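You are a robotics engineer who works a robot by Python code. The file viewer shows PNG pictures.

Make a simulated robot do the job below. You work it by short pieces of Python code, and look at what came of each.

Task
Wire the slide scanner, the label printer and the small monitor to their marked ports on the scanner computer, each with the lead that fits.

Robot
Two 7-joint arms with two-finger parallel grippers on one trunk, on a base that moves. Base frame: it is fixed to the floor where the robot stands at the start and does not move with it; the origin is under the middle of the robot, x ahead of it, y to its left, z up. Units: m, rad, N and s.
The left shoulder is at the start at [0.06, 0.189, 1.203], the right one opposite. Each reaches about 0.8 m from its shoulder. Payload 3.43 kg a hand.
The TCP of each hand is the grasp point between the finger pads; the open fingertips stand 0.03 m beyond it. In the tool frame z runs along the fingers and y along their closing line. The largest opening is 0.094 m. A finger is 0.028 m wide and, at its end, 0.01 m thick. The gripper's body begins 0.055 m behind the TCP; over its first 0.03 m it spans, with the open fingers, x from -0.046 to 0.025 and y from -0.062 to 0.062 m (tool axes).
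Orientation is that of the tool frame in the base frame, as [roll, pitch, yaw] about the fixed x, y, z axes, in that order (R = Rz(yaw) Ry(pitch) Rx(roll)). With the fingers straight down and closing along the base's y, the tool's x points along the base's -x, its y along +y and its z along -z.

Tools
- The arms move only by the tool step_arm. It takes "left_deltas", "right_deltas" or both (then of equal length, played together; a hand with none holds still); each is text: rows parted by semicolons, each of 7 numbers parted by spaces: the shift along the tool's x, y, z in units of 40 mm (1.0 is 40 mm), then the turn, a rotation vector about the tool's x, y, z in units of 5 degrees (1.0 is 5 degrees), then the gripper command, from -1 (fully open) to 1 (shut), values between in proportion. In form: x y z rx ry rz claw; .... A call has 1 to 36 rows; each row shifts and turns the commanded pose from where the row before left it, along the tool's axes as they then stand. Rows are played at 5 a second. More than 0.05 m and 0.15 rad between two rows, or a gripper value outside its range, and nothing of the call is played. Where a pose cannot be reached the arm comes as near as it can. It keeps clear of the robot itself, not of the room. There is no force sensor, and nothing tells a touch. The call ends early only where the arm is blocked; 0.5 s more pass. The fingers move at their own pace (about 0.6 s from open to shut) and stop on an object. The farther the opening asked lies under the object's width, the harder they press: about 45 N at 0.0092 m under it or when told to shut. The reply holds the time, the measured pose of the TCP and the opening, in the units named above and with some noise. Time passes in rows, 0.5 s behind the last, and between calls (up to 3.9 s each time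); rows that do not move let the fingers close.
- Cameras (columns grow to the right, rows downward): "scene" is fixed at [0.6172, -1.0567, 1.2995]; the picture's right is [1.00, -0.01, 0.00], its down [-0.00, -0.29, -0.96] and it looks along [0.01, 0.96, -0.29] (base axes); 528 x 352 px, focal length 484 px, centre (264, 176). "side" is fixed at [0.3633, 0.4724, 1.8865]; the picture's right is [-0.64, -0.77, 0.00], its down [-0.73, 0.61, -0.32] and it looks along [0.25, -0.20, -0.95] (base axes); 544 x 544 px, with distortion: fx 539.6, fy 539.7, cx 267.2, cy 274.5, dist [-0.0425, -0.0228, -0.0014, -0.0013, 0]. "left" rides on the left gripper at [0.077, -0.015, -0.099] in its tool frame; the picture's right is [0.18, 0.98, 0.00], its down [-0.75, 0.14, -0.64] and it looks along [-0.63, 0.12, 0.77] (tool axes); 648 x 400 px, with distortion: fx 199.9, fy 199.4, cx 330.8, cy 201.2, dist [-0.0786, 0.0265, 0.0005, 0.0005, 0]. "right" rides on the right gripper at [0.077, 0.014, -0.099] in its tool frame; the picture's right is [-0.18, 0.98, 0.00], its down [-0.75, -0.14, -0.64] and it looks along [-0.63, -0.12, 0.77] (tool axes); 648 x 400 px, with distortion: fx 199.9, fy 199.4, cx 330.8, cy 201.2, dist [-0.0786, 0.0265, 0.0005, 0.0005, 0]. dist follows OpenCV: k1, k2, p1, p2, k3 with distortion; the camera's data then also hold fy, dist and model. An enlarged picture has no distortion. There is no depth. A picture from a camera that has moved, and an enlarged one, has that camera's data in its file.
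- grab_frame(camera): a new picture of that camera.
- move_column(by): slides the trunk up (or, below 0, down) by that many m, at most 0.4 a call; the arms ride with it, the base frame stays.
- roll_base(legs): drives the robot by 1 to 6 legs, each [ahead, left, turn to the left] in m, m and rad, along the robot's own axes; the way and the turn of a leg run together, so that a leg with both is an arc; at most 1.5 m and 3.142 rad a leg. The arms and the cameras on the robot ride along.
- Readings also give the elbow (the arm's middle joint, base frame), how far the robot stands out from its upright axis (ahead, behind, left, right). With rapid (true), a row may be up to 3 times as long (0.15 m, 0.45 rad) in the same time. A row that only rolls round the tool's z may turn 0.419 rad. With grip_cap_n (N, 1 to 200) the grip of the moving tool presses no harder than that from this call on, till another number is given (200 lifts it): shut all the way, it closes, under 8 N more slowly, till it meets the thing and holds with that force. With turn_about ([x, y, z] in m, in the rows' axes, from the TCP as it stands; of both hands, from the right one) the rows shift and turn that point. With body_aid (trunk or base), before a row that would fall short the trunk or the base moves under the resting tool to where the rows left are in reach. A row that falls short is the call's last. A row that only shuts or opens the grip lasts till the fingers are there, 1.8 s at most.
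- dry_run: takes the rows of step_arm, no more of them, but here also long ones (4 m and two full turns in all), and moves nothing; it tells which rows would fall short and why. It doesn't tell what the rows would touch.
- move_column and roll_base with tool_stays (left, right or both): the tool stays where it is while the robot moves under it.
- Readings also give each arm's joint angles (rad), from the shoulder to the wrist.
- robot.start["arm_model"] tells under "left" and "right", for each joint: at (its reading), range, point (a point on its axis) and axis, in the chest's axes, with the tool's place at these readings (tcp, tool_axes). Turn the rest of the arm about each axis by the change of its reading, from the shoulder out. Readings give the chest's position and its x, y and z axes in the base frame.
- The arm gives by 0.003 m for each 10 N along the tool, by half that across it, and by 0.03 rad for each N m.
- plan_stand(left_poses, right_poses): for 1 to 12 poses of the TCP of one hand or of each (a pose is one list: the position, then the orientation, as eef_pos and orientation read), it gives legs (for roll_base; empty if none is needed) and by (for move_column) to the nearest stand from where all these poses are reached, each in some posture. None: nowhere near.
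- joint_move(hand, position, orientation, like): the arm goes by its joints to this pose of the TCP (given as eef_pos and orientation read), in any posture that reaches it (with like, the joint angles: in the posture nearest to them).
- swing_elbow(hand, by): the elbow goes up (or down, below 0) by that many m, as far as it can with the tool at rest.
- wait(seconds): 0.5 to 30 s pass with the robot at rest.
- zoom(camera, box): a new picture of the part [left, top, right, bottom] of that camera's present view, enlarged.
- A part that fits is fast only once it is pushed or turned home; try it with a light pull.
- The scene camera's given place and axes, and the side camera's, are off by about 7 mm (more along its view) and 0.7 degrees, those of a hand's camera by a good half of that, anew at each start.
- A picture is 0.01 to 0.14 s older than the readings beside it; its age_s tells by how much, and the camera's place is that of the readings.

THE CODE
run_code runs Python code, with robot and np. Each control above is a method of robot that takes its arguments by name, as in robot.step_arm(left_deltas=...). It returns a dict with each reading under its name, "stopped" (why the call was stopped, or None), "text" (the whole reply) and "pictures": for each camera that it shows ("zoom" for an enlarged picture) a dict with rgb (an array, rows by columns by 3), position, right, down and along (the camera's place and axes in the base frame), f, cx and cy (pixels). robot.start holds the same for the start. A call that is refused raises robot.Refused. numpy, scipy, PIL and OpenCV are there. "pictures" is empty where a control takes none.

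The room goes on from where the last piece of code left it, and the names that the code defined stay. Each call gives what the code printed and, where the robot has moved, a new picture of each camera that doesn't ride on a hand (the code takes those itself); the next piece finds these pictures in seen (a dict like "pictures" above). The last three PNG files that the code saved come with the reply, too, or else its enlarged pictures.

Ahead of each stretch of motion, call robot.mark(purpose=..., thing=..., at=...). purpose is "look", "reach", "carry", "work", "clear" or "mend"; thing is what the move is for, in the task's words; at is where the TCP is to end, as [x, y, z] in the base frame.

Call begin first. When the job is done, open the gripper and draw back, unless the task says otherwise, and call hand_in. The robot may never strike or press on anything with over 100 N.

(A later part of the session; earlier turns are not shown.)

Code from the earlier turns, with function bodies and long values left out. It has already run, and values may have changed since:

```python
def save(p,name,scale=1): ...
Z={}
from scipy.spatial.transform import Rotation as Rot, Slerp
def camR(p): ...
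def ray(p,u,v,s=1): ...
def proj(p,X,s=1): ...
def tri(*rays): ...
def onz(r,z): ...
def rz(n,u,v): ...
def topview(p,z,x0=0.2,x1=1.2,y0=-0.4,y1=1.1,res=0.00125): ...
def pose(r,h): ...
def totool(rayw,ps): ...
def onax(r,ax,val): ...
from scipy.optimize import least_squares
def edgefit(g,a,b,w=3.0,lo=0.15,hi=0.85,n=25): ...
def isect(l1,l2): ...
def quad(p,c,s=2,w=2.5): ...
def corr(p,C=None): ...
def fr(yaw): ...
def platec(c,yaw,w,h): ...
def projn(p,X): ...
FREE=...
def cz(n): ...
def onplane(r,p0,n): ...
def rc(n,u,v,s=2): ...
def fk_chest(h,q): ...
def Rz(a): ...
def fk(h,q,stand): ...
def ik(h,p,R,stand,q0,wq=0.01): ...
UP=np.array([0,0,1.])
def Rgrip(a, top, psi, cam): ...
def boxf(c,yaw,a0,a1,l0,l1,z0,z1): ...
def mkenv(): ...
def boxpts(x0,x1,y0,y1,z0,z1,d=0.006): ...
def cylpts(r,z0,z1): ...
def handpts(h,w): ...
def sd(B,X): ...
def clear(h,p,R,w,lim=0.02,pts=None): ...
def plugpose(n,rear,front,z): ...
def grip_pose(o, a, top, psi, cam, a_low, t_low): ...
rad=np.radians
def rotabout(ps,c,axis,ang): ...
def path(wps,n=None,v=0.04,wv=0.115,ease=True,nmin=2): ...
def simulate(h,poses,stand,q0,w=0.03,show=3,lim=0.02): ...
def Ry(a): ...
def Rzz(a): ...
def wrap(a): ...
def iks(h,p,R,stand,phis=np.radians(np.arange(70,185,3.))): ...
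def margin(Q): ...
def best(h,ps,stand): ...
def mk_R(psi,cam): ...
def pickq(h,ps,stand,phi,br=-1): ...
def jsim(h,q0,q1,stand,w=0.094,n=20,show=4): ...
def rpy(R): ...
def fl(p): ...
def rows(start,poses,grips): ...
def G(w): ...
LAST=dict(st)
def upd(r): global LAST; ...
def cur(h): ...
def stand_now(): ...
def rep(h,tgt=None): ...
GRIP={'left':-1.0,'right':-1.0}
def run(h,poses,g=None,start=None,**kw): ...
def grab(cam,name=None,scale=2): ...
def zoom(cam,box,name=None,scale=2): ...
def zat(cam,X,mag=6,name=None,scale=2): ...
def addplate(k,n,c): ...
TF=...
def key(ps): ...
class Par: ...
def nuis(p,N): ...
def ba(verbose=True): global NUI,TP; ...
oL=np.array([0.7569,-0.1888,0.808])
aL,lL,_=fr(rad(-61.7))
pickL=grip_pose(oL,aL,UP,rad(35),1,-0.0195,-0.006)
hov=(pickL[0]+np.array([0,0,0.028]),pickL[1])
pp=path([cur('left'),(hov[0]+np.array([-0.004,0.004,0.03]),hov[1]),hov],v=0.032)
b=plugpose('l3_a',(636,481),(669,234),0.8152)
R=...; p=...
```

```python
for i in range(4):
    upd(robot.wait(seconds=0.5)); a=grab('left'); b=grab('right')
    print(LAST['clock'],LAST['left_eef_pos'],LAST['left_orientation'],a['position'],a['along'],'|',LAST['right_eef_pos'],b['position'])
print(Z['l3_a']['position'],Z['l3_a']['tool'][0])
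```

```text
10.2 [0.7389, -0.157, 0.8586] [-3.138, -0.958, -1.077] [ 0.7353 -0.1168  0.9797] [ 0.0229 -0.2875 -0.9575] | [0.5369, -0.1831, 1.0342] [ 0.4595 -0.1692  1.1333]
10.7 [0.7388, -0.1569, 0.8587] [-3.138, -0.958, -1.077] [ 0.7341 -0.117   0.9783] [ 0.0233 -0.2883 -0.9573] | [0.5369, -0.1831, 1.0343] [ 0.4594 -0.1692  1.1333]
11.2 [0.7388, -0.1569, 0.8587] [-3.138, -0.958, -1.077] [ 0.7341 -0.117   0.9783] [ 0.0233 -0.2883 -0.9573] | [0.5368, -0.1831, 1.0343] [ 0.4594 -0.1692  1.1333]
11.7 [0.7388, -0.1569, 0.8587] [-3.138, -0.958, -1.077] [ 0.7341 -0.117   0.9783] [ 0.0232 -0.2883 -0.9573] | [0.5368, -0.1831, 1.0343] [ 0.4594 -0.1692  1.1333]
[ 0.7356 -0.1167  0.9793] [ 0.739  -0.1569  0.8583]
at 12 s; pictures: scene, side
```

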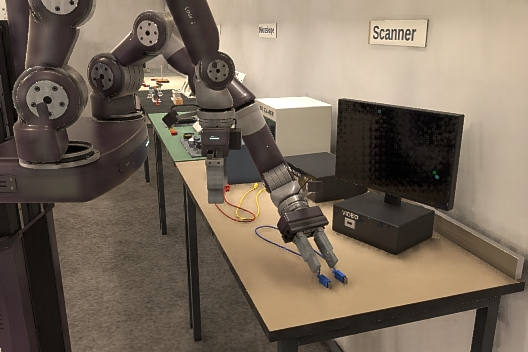

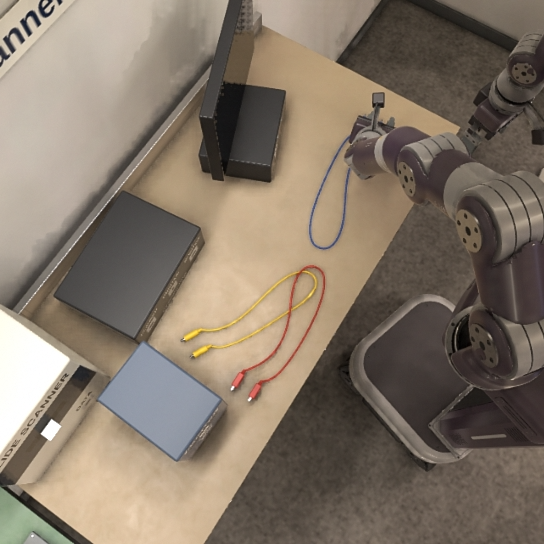

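```python
def ortho(r,a):
    a=np.array(a)/np.linalg.norm(a); r=np.array(r)-a*(a@r); r/=np.linalg.norm(r); return np.array([r,np.cross(a,r),a])
MOUNT={'left':(np.array([0.0773,-0.015,-0.0997]),ortho([0.185,0.9827,0],[-0.631,0.1188,0.7667])),'right':(np.array([0.0768,0.0139,-0.099]),ortho([-0.1825,0.9832,0],[-0.6325,-0.1175,0.7657]))}
def rigid(p):
    if 'tool' in p:
        p.setdefault('stated',(p['position'].copy(),camR(p)))
        t,R=p['tool']; m,A=MOUNT[p['cam']]; p['position']=t+R@m; p['right'],p['down'],p['along']=A@R.T
    return p
for n in Z: rigid(Z[n])
_grab,_zoom=grab,zoom
def grab(*a,**k): return rigid(_grab(*a,**k))
def zoom(*a,**k): return rigid(_zoom(*a,**k))
pL3=Z['l3_a']['tool']
TF+=[('l3_a',pL3,'ft',-1,0.0318,(530,80),2),('l3_a',pL3,'ft',1,0.0318,(900,150),2),('sc_L3',pL3,'ft',-1,0.0318,(598,238),1.5),('sc_L3',pL3,'ft',1,0.0318,(433,285),1.5),('sc_L3',pL3,'fb',1,0.0318,(378,368),2),('sc_L3',pL3,'fb',-1,0.0318,(537,322),2)]
FREE['b2tip']+=[('l3_a',680,173)]; FREE['b1tip']+=[('l3_a',325,108)]; FREE['b2rear']+=[('l3_a',637,474)]
CAL,DEV,PW,PH,F,s=ba(1)
print({k:F[k] for k in F if k[0]=='b'})
b=plugpose('l3_a',(636,481),(669,234),0.8152); print(b,np.degrees(b[1]),np.array([aL,lL,UP])@(b[0]-oL))
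```

```text
cost 34.6 n 411 plate 0.0322 0.0223
{'sa': 0.0217, 'sb': 0.0395, 'sx': 0.0244, 'sz': -0.0642, 'pc': 0.0471, 'px': 0.024, 'pz': -0.0556, 'fx': 0.0139, 'fo': 0.001}
scene [ -3.8  -4.7 -12.3] [ 0.27 -0.07  0.04]
side [-3.2 -2.7 -2.4] [ 0.4   0.25 -0.32]
left [4.4 2.8 2.1] [-0.46 -0.53  0.43]
right [-1.9 -1.9 -4.7] [0.16 0.24 0.14]
c_prn [0.7357 0.4232 0.8404] 22.89
prn [0.4685 0.5435 0.8404] 14.71
mon [0.8431 0.0573 0.8404] 39.85
scn [0.6588 0.6855 0.8404] 17.37
c_scn [0.7026 0.5016 0.8404] 22.89
c_mon [0.7688 0.3448 0.8404] 22.89
nui [0.3986 0.5039 0.9534] [-0.2 -0.4  0.1] [-0.06 -0.01 -0.03]
nui [ 0.5364 -0.183   1.0344] [ 0.1 -0.2  0.1] [-0.02 -0.02 -0.02]
nui [ 0.739  -0.1569  0.8583] [-0.2  0.8  0.2] [ 0.    0.02 -0.  ]
nui [ 0.7074 -0.127   0.9806] [ 0.1  0.2 -0.4] [-0.04  0.    0.01]
nui [0.5325 0.419  1.0245] [ 0.3  0.1 -0.2] [0.05 0.01 0.02]
nui [ 0.327  -0.1217  1.0339] [-0.1 -0.2 -0.1] [-0.01 -0.01  0.  ]
bad []
{'b1tip': array([ 0.7963, -0.1774,  0.8143]), 'b2tip': array([ 0.7607, -0.1965,  0.8142]), 'b1rear': array([ 0.7786, -0.145 ,  0.8162]), 'b2rear': array([ 0.7435, -0.1637,  0.8161])}
(array([ 0.7575, -0.1898,  0.8152]), np.float64(-1.073930113579184), np.float64(0.029480262200730325)) -61.53166300009239 [0.0012 0.0001 0.0072]
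at 12 s; pictures: none, as the robot has not moved
```

```python
oL=np.r_[b[0][:2],0.8082]; aL,lL,_=fr(b[1])
pickL=grip_pose(oL,aL,UP,rad(35),1,-0.0200,-0.0058)
pp=path([cur('left'),pickL],n=4)
g=[G(0.030),G(0.026),G(0.022),G(0.018),G(0.012),1,1]
r=run('left',pp+[pp[-1]]*3,g)
zat('left',oL-aL*0.01,5,'l4_a')
zat('scene',oL+[0,0.01,0.015],6,'sc_L4')
```

```text
left p=[ 0.7397 -0.1585  0.8306] w=0.0086 q=[-0.34  1.04  1.05  0.57 -1.12 -0.66 -2.6 ] err mm [-0.4 -0.8 -0.5] deg [-0.12  0.22 -0.07] | stand [ 0.2111 -0.0573 -0.002   1.2007] t 13.8 stopped None
at 14 s; pictures: scene, side, l4_a.png, sc_L4.png
```

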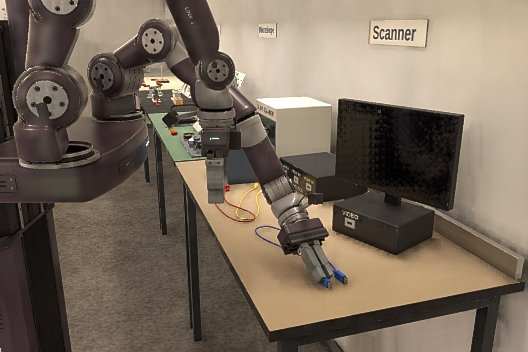

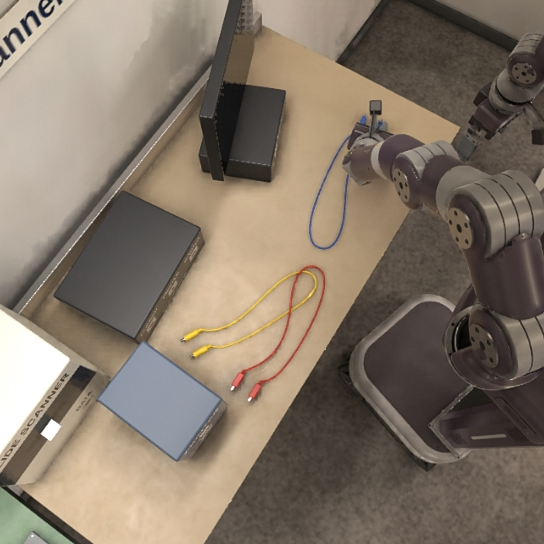

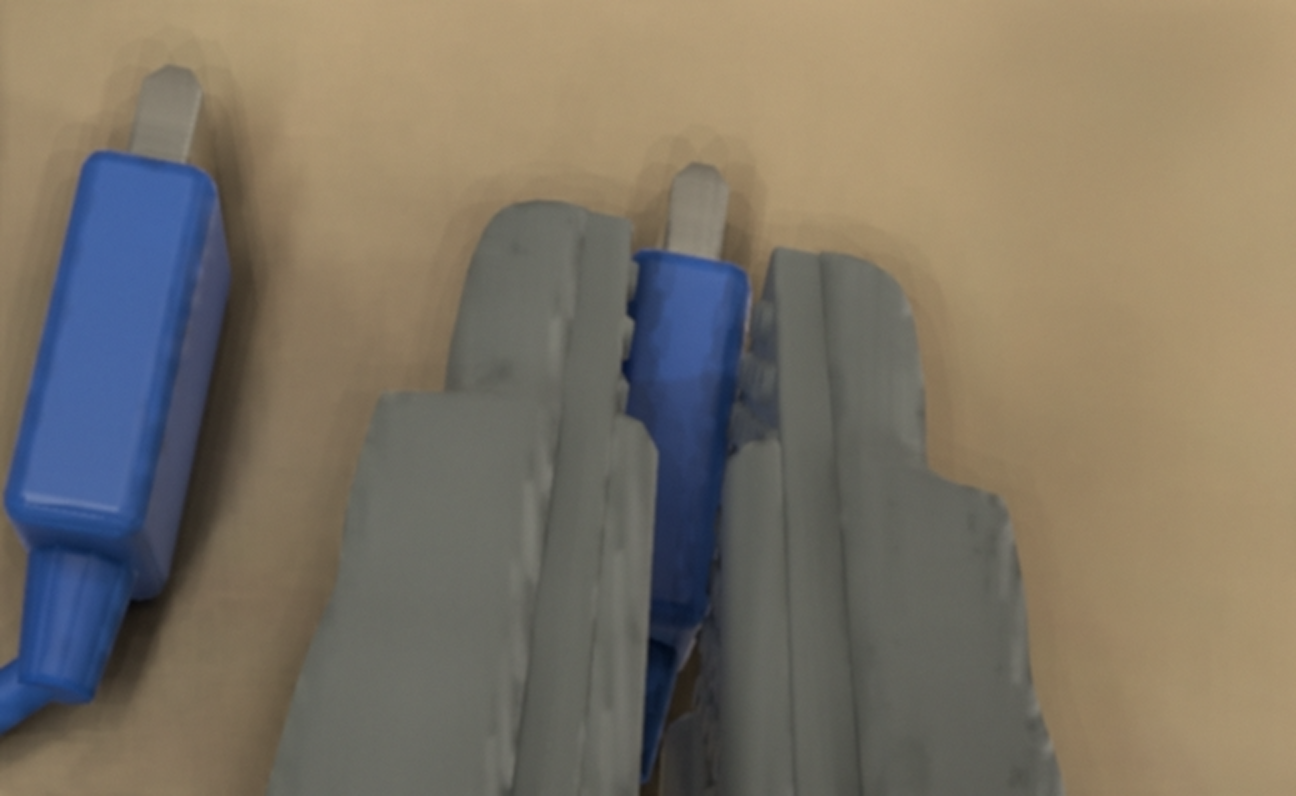

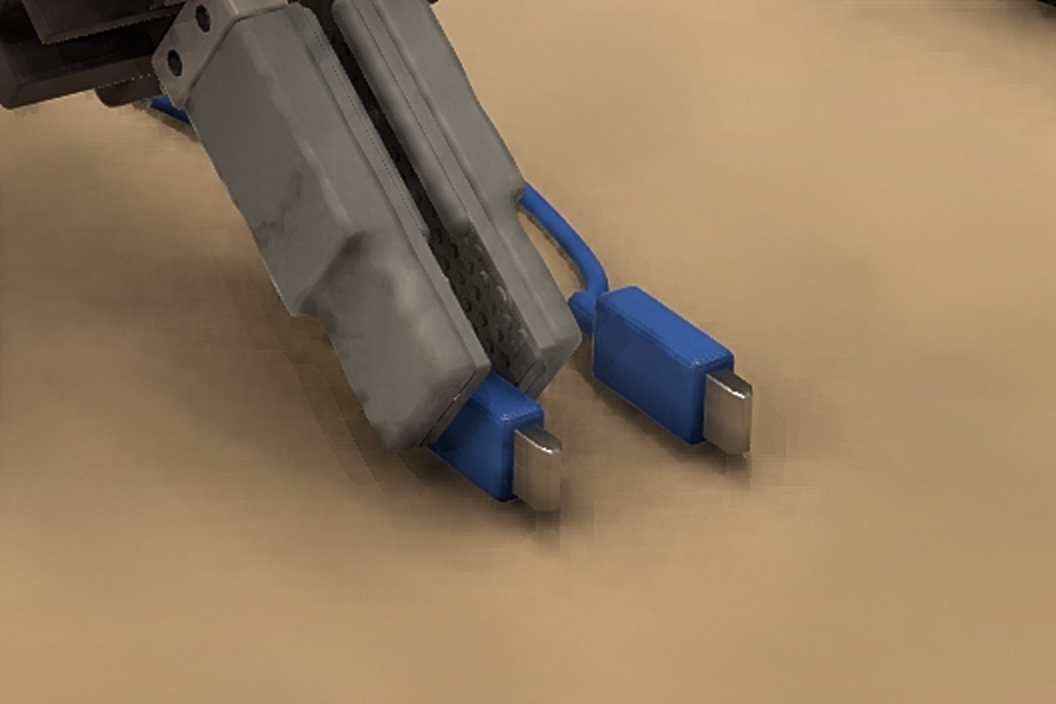

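```python
p,R=cur('left')
b=plugpose('l4_a',(667,612),(693,256),0.8153); print(b,np.degrees(b[1]),np.array([aL,lL,UP])@(b[0]-oL))
print('tip',np.array([aL,lL,UP])@(onz(rc('l4_a',702,163),0.8132)-oL))
b1=plugpose('l4_a',(70,523),(152,160),0.8153); print(b1,np.degrees(b1[1]))
# plug frame in the tool frame: columns axis, width side (towards the camera), normal
HOLD={'left':(R.T@(oL-p),R.T@np.column_stack([aL,UP,np.cross(aL,UP)]))}
print(HOLD)
sA=stand_now()
c,y=DEV['scn']; a,l,u=fr(y)
def toolfor(h,o,Rp):
    t,Q=HOLD[h]; R=Rp@Q.T; return o-R@t,R
insL0=toolfor('left',c,np.column_stack([a,l,u])); insL=rotabout(insL0,c,insL0[1][:,0],rad(5.0))
print(clear('left',*insL,0.009))
waitL=(np.array([0.645,0.17,0.99]),rotabout(insL0,c,insL0[1][:,0],rad(15))[1])
sl=Slerp([0,1],Rot.from_matrix([R,waitL[1]]))
pp=path([(p,R),(p+[-0.008,0.015,0.055],sl(0.06).as_matrix()),(np.array([0.69,-0.03,0.96]),sl(0.5).as_matrix()),waitL])
qL=simulate('left',pp,sA,LAST['left_joint angles'],0.009,lim=0.05)
aR,lR,_=fr(b1[1]); piv=np.r_[b1[0][:2],0.8003]+lR*0.0045
oR=piv+lR*0.008+UP*0.0045
pickR=grip_pose(oR,aR,UP,rad(38),1,-0.0205,-0.003)
preR=(pickR[0]-lR*0.075+UP*0.07-aR*0.0,pickR[1])
print(preR[0]); print(best('right',preR,sA),best('right',pickR,sA))
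qR1=pickq('right',preR,sA,2.45); print(qR1); jsim('right',LAST['right_joint angles'],qR1,sA)
```

```text
(array([ 0.7564, -0.19  ,  0.8153]), np.float64(-1.0231677815499427), np.float64(0.02888239431252847)) -58.623195616575096 [-0.0003 -0.0011  0.0071]
tip [ 0.0091 -0.001   0.005 ]
(array([ 0.792 , -0.1704,  0.8153]), np.float64(-1.0794622090565347), np.float64(0.029000690211098086)) -61.84862872280799
{'left': (array([ 0.0023, -0.0009,  0.0424]), array([[ 0.5735,  0.8192, -0.0028],
       [-0.0013,  0.0044,  1.    ],
       [ 0.8192, -0.5735,  0.0036]]))}
{'fing-scanner': 1.6, 'body-table': 3.5, 'wrist-table': 16.5, 'cam-table': 17.5, 'wj-table': 10.0}
0 [ 0.739 -0.157  0.837] [-0.35  1.01  1.07  0.58 -1.09 -0.66 -2.6 ] err 0.000 0.000 jump 0.02
3 [ 0.729 -0.139  0.893] [-0.31  0.73  1.22  0.75 -1.01 -0.74 -2.57] err 0.000 0.000 jump 0.09
6 [ 0.714 -0.101  0.93 ] [-0.24  0.52  1.37  0.91 -0.86 -0.91 -2.47] err 0.000 0.000 jump 0.06
9 [ 0.699 -0.058  0.951] [-0.15  0.38  1.47  1.05 -0.75 -1.07 -2.33] err 0.000 0.000 jump 0.05
12 [ 0.684 -0.007  0.966] [-0.04  0.28  1.53  1.19 -0.68 -1.21 -2.16] err 0.000 0.000 jump 0.06
15 [0.669 0.053 0.979] [ 0.11  0.19  1.56  1.33 -0.67 -1.3  -1.96] err 0.000 0.000 jump 0.07
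18 [0.654 0.121 0.988] [ 0.33  0.14  1.55  1.46 -0.73 -1.34 -1.74] err 0.000 0.000 jump 0.08
21 [0.646 0.166 0.99 ] [ 0.48  0.13  1.51  1.51 -0.79 -1.32 -1.59] err 0.000 0.000 jump 0.03
22 [0.645 0.17  0.99 ] [ 0.49  0.13  1.51  1.51 -0.8  -1.32 -1.57] err 0.000 0.000 jump 0.01
closest {'fing-table': (8.1, 0), 'body-table': (33.4, 0)}
[ 0.7202 -0.1685  0.9013]
{1: (np.float64(-0.01), array([-0.54,  1.16,  0.17,  1.47, -1.27,  0.97, -0.43])), -1: (np.float64(0.52), array([-0.54,  0.78,  1.14,  0.62,  2.02, -1.06,  2.43]))} {1: (np.float64(-0.12), array([-0.53,  1.6 ,  0.06,  0.82, -1.1 ,  1.08, -0.77])), -1: (np.float64(0.58), array([-0.53,  1.51,  0.3 ,  0.61,  2.07, -1.11,  2.32]))}
[-0.5351  0.7508  1.3378  0.3373  2.0694 -1.1118  2.3216]
0 [ 0.538  -0.1806  1.0347] [ 0.5375 -0.1807  1.2397]
4 [ 0.6645 -0.1177  1.0145] [ 0.5949 -0.1461  1.2053]
8 [ 0.7629 -0.0968  1.0025] [ 0.6348 -0.1101  1.162 ]
12 [ 0.8091 -0.1126  0.9836] [ 0.6557 -0.076   1.1146]
16 [ 0.7928 -0.1447  0.9484] [ 0.6581 -0.0472  1.0682]
20 [ 0.7204 -0.1682  0.9014] [ 0.644  -0.026   1.0278]
{}
at 14 s; pictures: none, as the robot has not moved
```

```python
robot.mark(purpose='carry',thing='blue lead, plug for the slide scanner',at=fl(waitL[0]))
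r=run('left',pp)
zat('scene',np.r_[b1[0][:2],0.81]+[0,0.02,0],4,'sc_5')
zat('side',np.r_[b1[0][:2],0.81]+[0,0.02,0],6,'sd_5')
zat('left',cur('left')[0]+cur('left')[1]@[0,0,0.035],5,'l5_a')
```

```text
left p=[0.6467 0.171  0.9878] w=0.0086 q=[ 0.5   0.23  1.39  1.58 -0.8  -1.35 -1.61] err mm [ 1.7  1.  -2.2] deg [-0.08 -0.04 -0.12] | stand [ 0.2111 -0.0573 -0.002   1.2013] t 19.3 stopped None
at 19 s; pictures: scene, side, sc_5.png, sd_5.png, l5_a.png
```

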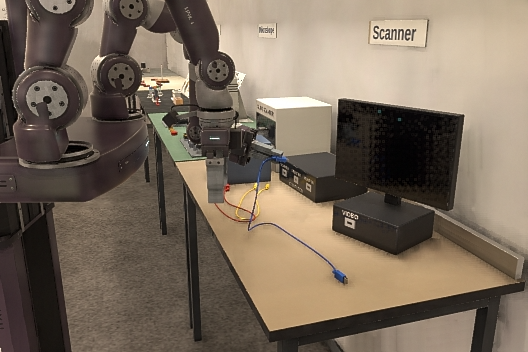

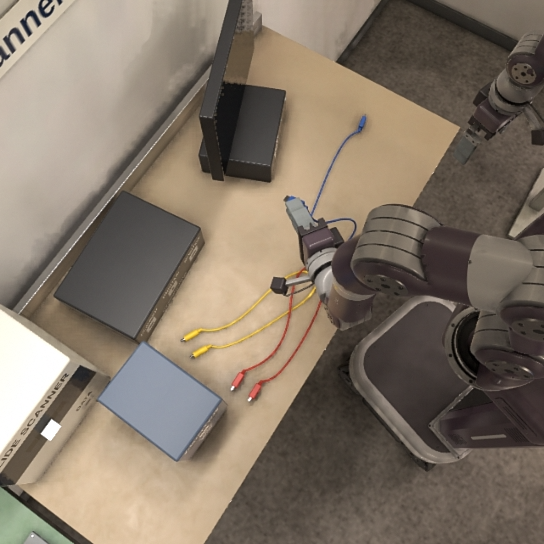

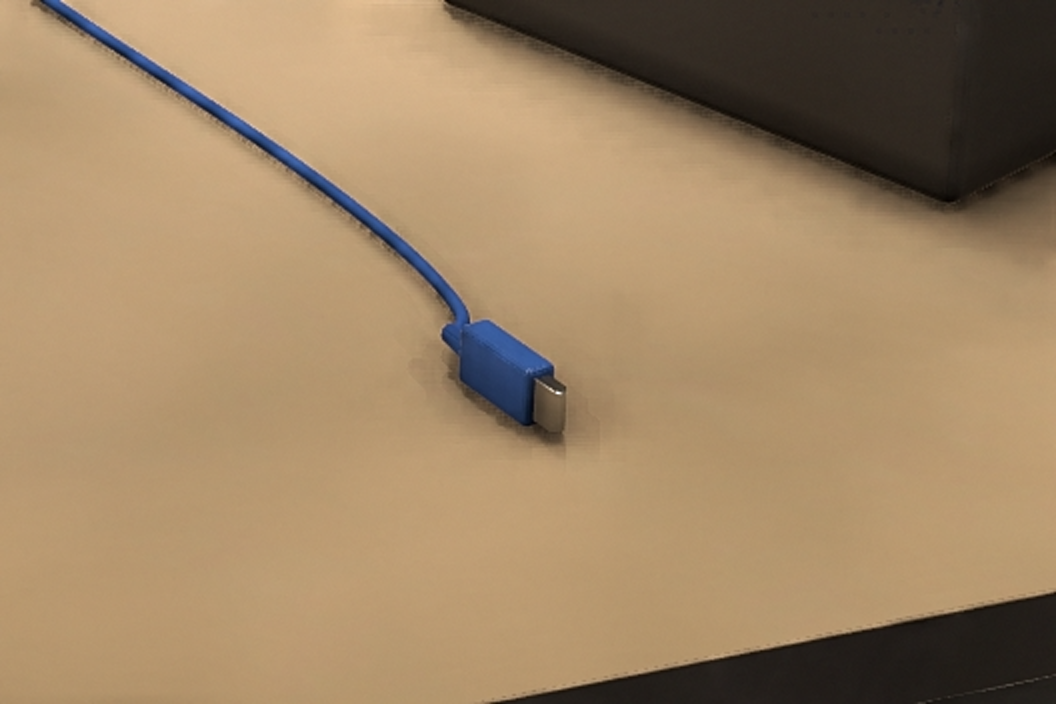

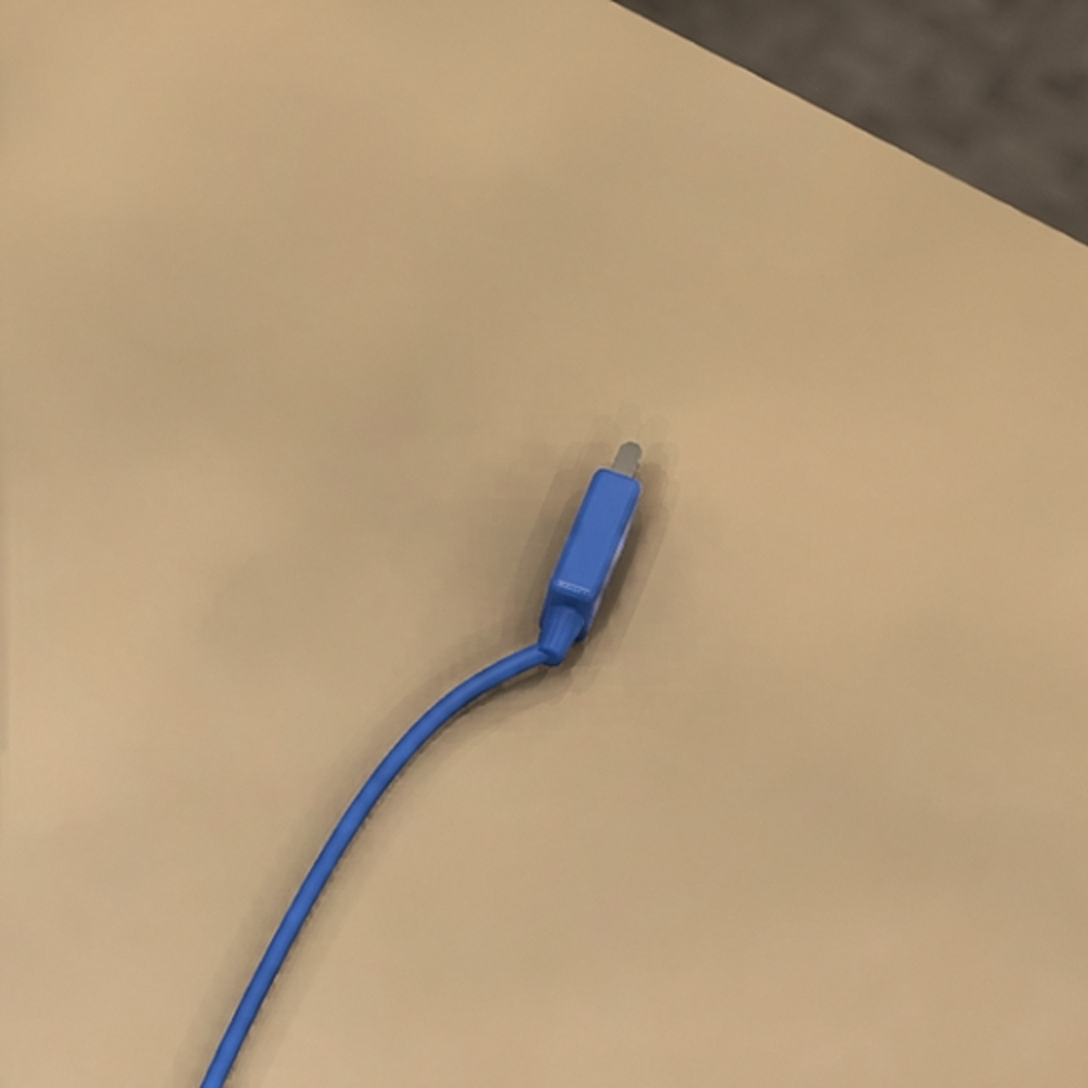

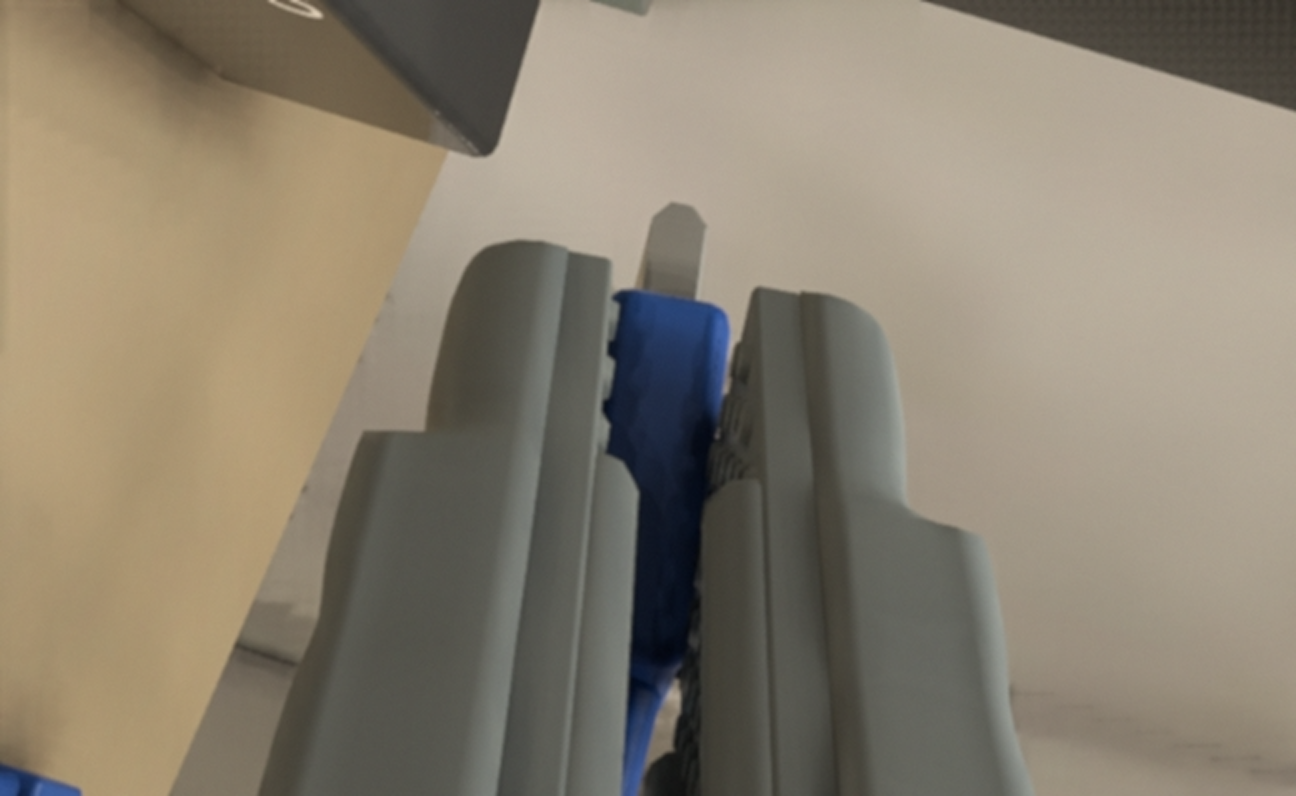

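```python
zat('side',cur('left')[0]+cur('left')[1]@[0,0,0.02],8,'sd_hold'); zat('scene',cur('left')[0]+cur('left')[1]@[0,0,0.02],8,'sc_hold'); pL5=cur('left')
robot.mark(purpose='reach',thing='blue lead, plug for the computer',at=fl(pickR[0]))
qR1=np.array([-0.54,0.85,1.0,0.8,2.0,-1.05,2.42])
r=upd(robot.joint_move(hand='right',position=fl(preR[0]),orientation=rpy(preR[1]),like=fl(qR1))); rep('right',preR); rep('left',waitL)
zat('right',np.r_[b1[0][:2],0.81]-aR*0.012,5,'r6_a')
```

```text
right p=[ 0.7213 -0.1682  0.9011] w=0.0939 q=[-0.54  0.92  0.71  1.05  1.94 -1.01  2.58] err mm [ 1.1  0.3 -0.2] deg [-0.2   0.08 -0.01] | stand [ 0.2111 -0.0573 -0.002   1.2015] t 22.6 stopped None
left p=[0.6467 0.1708 0.9877] w=0.0086 q=[ 0.5   0.23  1.39  1.58 -0.8  -1.35 -1.61] err mm [ 1.7  0.8 -2.3] deg [-0.25  0.02 -0.12] | stand [ 0.2111 -0.0573 -0.002   1.2015] t 22.6 stopped None
at 23 s; pictures: scene, side, sd_hold.png, sc_hold.png, r6_a.png
```

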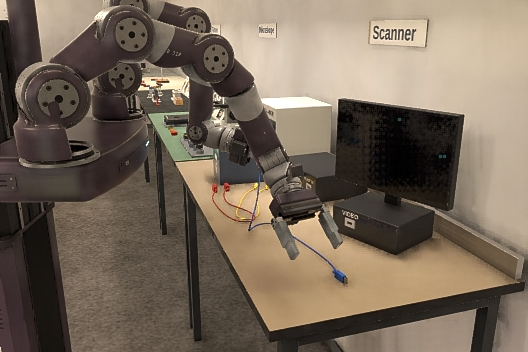

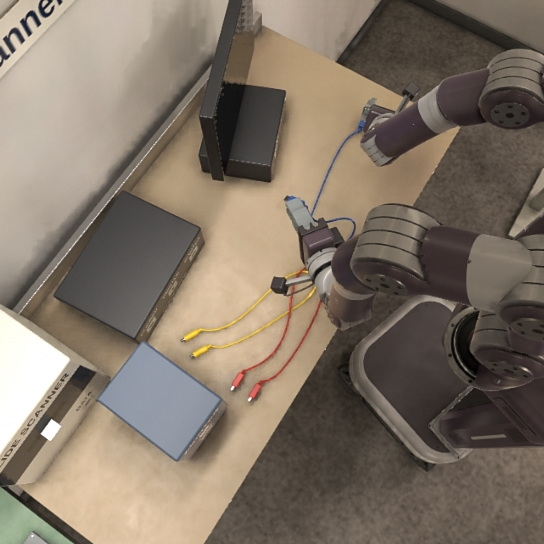

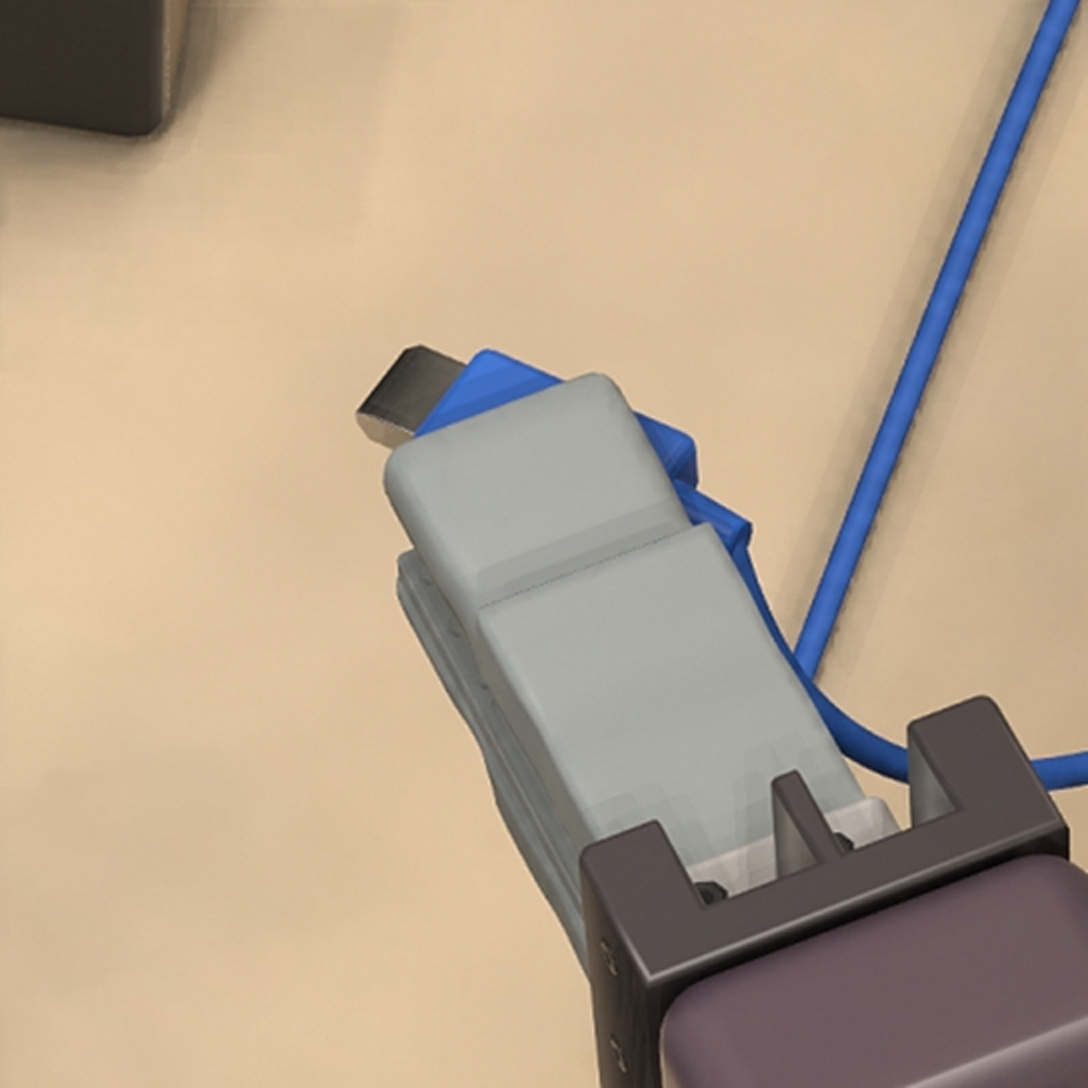

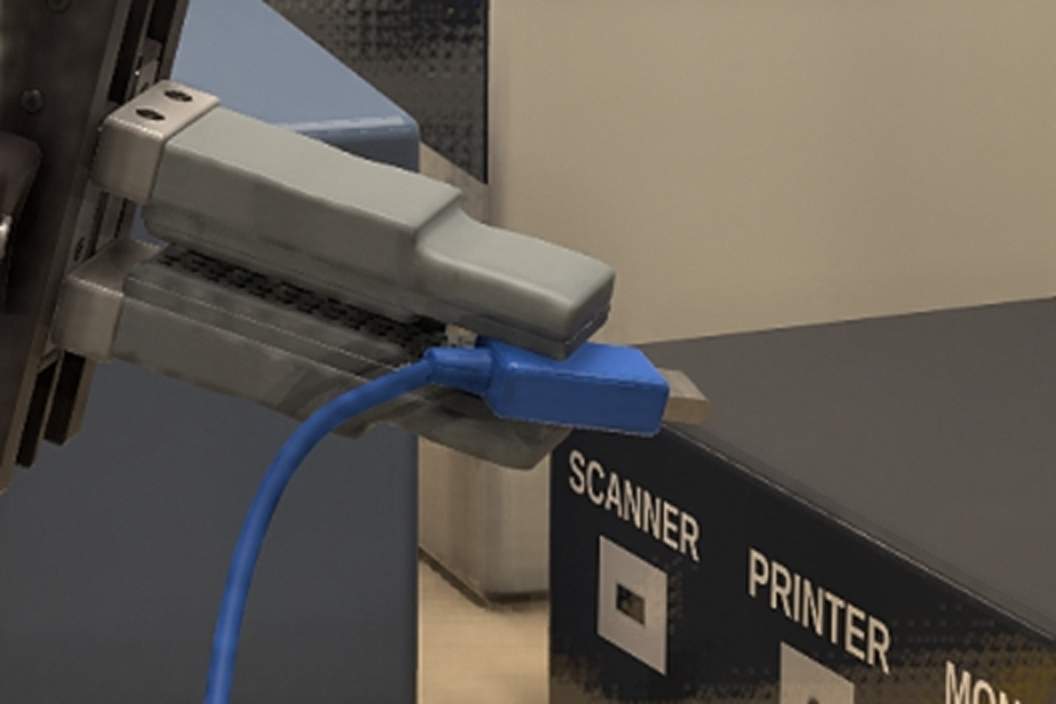

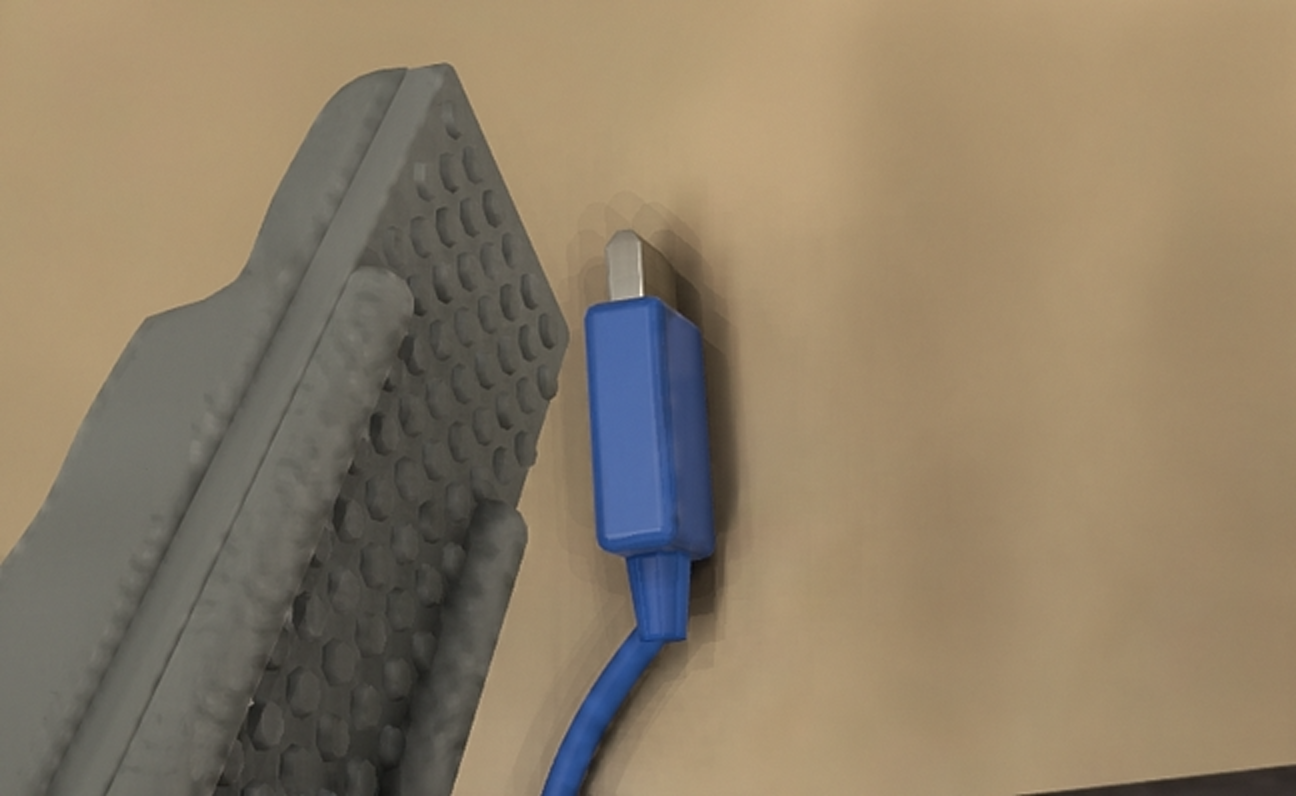

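```python
zat('scene',cur('right')[0]+[0.02,-0.01,-0.04],3.5,'sc_R6')
b=plugpose('r6_a',(637,548),(624,302),0.8153); print(b,np.degrees(b[1]),b1)
print(onz(rc('r6_a',627,231),0.8132))
print([onax(totool(rc('r6_a',*uv),cur('right')),2,0.0297) for uv in [(451,62),(570,335)]])
p,R=cur('right')
for t in [(0.0139,-0.048,0.0297),(-0.0139,-0.048,0.0297),(0.0139,0.048,0.0297),(-0.0139,0.048,0.0297)]: print(t,proj(cz('sc_R6'),p+R@t,2))
```

```text
(array([ 0.793 , -0.169 ,  0.8153]), np.float64(-1.0908657098220558), np.float64(0.029356398804714686)) -62.50200118834655 (array([ 0.792 , -0.1704,  0.8153]), np.float64(-1.0794622090565347), np.float64(0.029000690211098086))
[ 0.7973 -0.1774  0.8132]
[array([ 0.0139, -0.0477,  0.0297]), array([-0.0136, -0.0478,  0.0297])]
(0.0139, -0.048, 0.0297) [658.2886 242.3989]
(-0.0139, -0.048, 0.0297) [619.2197 288.958 ]
(0.0139, 0.048, 0.0297) [379.7189 312.1287]
(-0.0139, 0.048, 0.0297) [344.8683 359.345 ]
at 23 s; pictures: sc_R6.png
```

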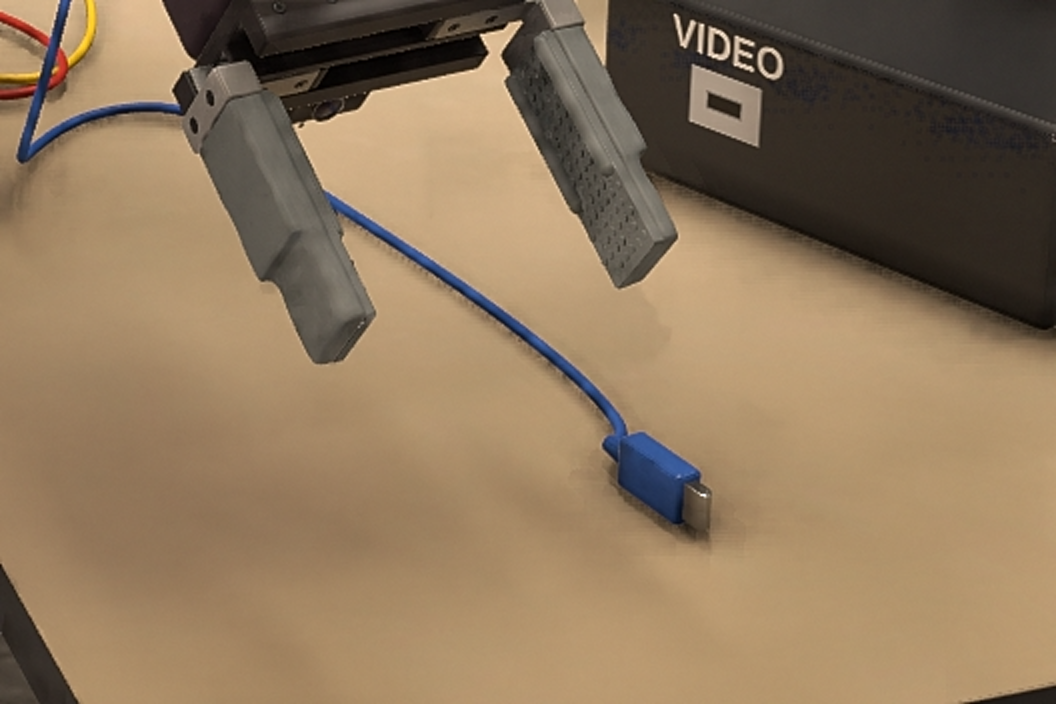

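```python
aR,lR,_=fr(rad(-61.9)); piv=np.array([0.7923,-0.1697,0.8003])+lR*0.0045
def sw(x,hh):
    return grip_pose(piv+lR*x,aR,UP,rad(38),1,-0.0205,hh)
way=[(-0.064,0.062),(-0.058,0.044),(-0.052,0.026),(-0.047,0.012),(-0.043,0.0055),(-0.0395,0.0042),(-0.0355,0.0062),(-0.0315,0.0085),(-0.0275,0.0108),(-0.023,0.013),(-0.014,0.0138),(-0.003,0.0140),(0.005,0.0140),(0.008,0.0140)]
pp=[sw(*w_) for w_ in way]
print(robot.dry_run(right_deltas=rows(preR,pp,[G(0.034)]*len(pp)))['text'])
robot.mark(purpose='work',thing='blue lead, plug for the computer (tip it flat)',at=fl(pp[-1][0]))
r=run('right',pp,G(0.034),start=preR); CMD={'right':pp[-1]}
zat('right',piv+lR*0.008-aR*0.012,4,'r7_a')
zat('scene',piv+[0,0.01,0.02],6,'sc_R7')
```

```text
every row is in reach
right p=[ 0.7857 -0.1325  0.845 ] w=0.0335 q=[-0.53  1.44  0.36  0.61  2.08 -1.11  2.31] err mm [-0.9 -0.   1.2] deg [ 0.1   0.24 -0.01] | stand [ 0.2111 -0.0573 -0.002   1.2015] t 25.8 stopped None
at 26 s; pictures: scene, side, r7_a.png, sc_R7.png
```

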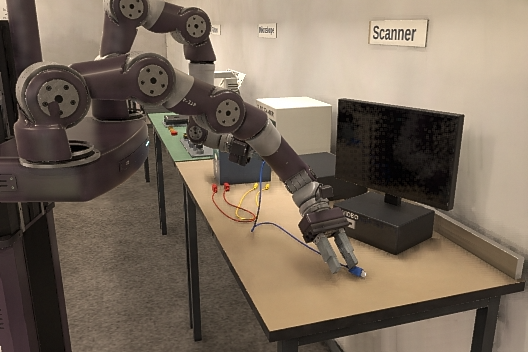

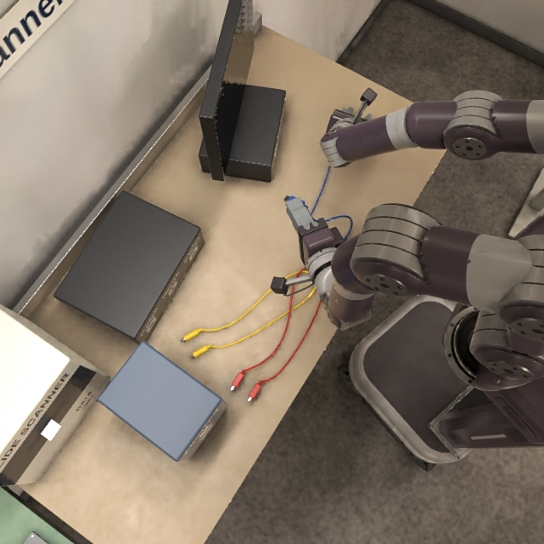

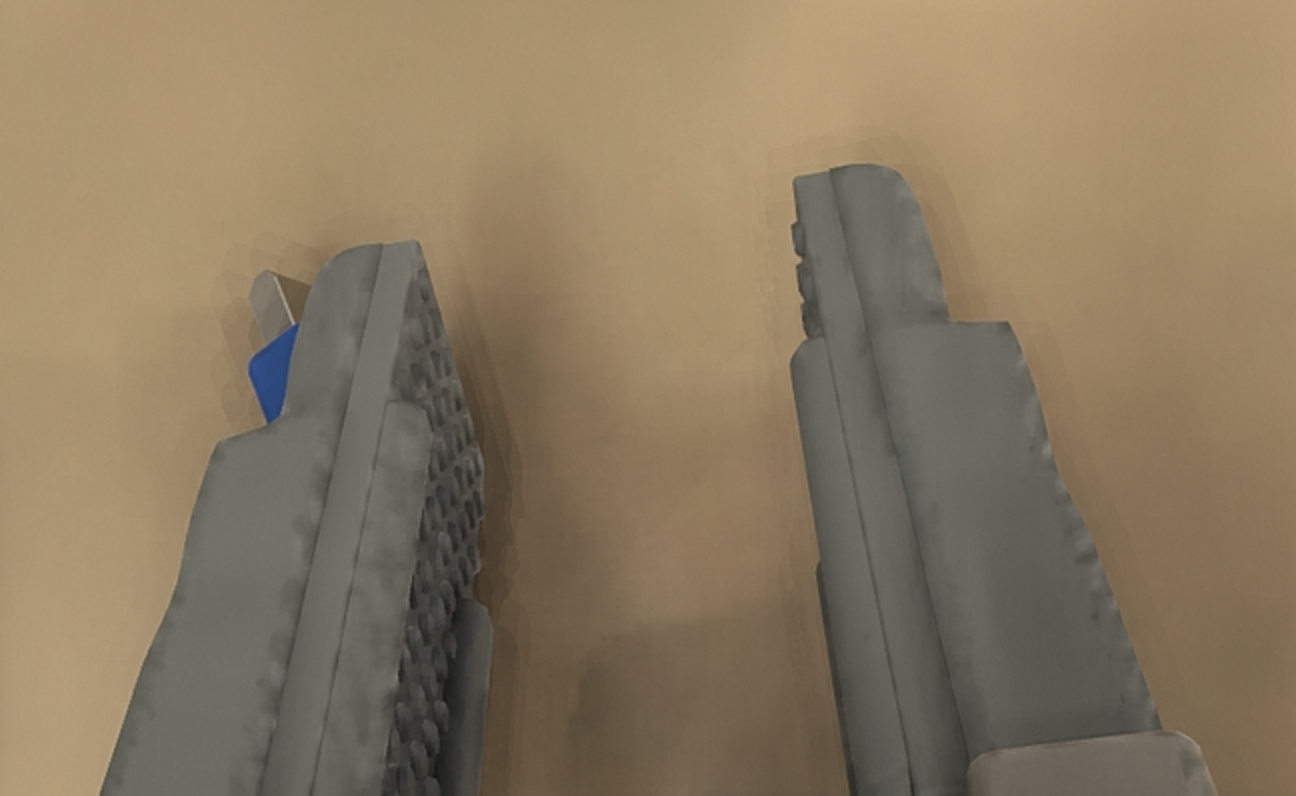

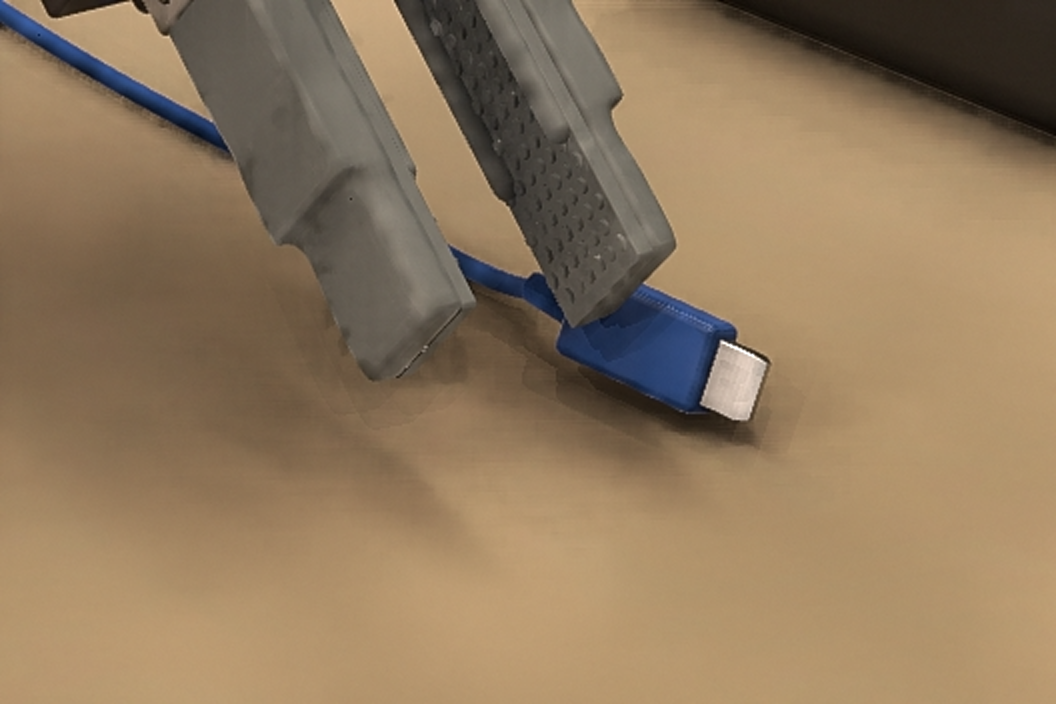

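```python
zat('side',piv+lR*0.035,8,'sd_7')
# plug frame: x axis (0 at the body's front), y width, z thickness
def fitplug(obs,o0,R0,extra=None,verbose=True):
    def res(x):
        R=Rot.from_rotvec(x[3:]).as_matrix()@R0; o=o0+x[:3]; r=[]
        for n,t,uv in obs: r+=list(proj(cz(n),o+R@(np.array(t)/1000),2)-uv)
        if extra: r+=list(extra(o,R))
        return np.r_[r,x[:3]*20,x[3:]*0.5]
    s=least_squares(res,np.zeros(6),loss='soft_l1',f_scale=2,x_scale=[.01]*3+[.3]*3); R=Rot.from_rotvec(s.x[3:]).as_matrix()@R0
    if verbose: print('res',np.round(s.fun[:-6],1))
    return o0+s.x[:3],R
a_,l_,_=fr(rad(-47)); R0_=Rot.from_rotvec(a_*rad(-20)).as_matrix()@np.column_stack([a_,UP,np.cross(a_,UP)])
obs=[('sc_R7',(0,6,2.25),(722,340)),('sc_R7',(0,-6,2.25),(700,405)),('sc_R7',(7.7,5.8,2.25),(760,359)),('sc_R7',(7.7,-5.8,2.25),(740,421)),('sc_R7',(-29.5,-7.5,4.2),(558,351)),('sc_R7',(-0.5,-7.5,4.2),(686,412)),
('r7_a',(9,5,0),(267,270)),('r7_a',(7.5,6,-2.25),(250,297)),('r7_a',(7.5,6,2.25),(277,281)),('r7_a',(0,6,2.25),(296,323))]
o,Rp=fitplug(obs,piv+lR*0.04+UP*0.009,R0_)
print(o,'yaw',np.degrees(np.arctan2(Rp[1,0],Rp[0,0])),'pitch',np.degrees(np.arcsin(Rp[2,0])),'lean',np.degrees(np.arcsin(Rp[2,2])))
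p,R=cur('right')
for t in [(-0.0139,-0.0178,0.0297),(-0.0139,-0.0268,0.0297),(0,-0.0268,0.0297),(-0.0139,-0.0268,0.02)]: print(t,Rp.T@(p+R@t-o)*1000,(p+R@t)[2])
print('low edge z',[(o+Rp@np.array(t)/1000)[2] for t in [(0,-8,-4.5),(-30,-8,-4.5)]])
```

```text
res [ 0.7  1.9  0.2  0.4 -1.4  0.1 -3.3 -0.2 -1.  -0.4  3.7 -0.6 -1.5  2.5  0.1 -4.1 -0.7 -9.4  1.3  6.4]
[ 0.8337 -0.1452  0.809 ] yaw -46.559832583696476 pitch -1.7866832897483802 lean 26.224938235222684
(-0.0139, -0.0178, 0.0297) [-23.4559  -0.3898  14.2264] 0.8156583065750365
(-0.0139, -0.0268, 0.0297) [-21.0732   3.4909   6.4635] 0.8156327428286057
(0, -0.0268, 0.0297) [-13.1197  12.5223  13.4195] 0.8265554611886633
(-0.0139, -0.0268, 0.02) [-28.6024   9.5634   7.1881] 0.8216318550123226
low edge z [np.float64(0.7998291410808264), np.float64(0.8007644946551622)]
at 26 s; pictures: sd_7.png
```

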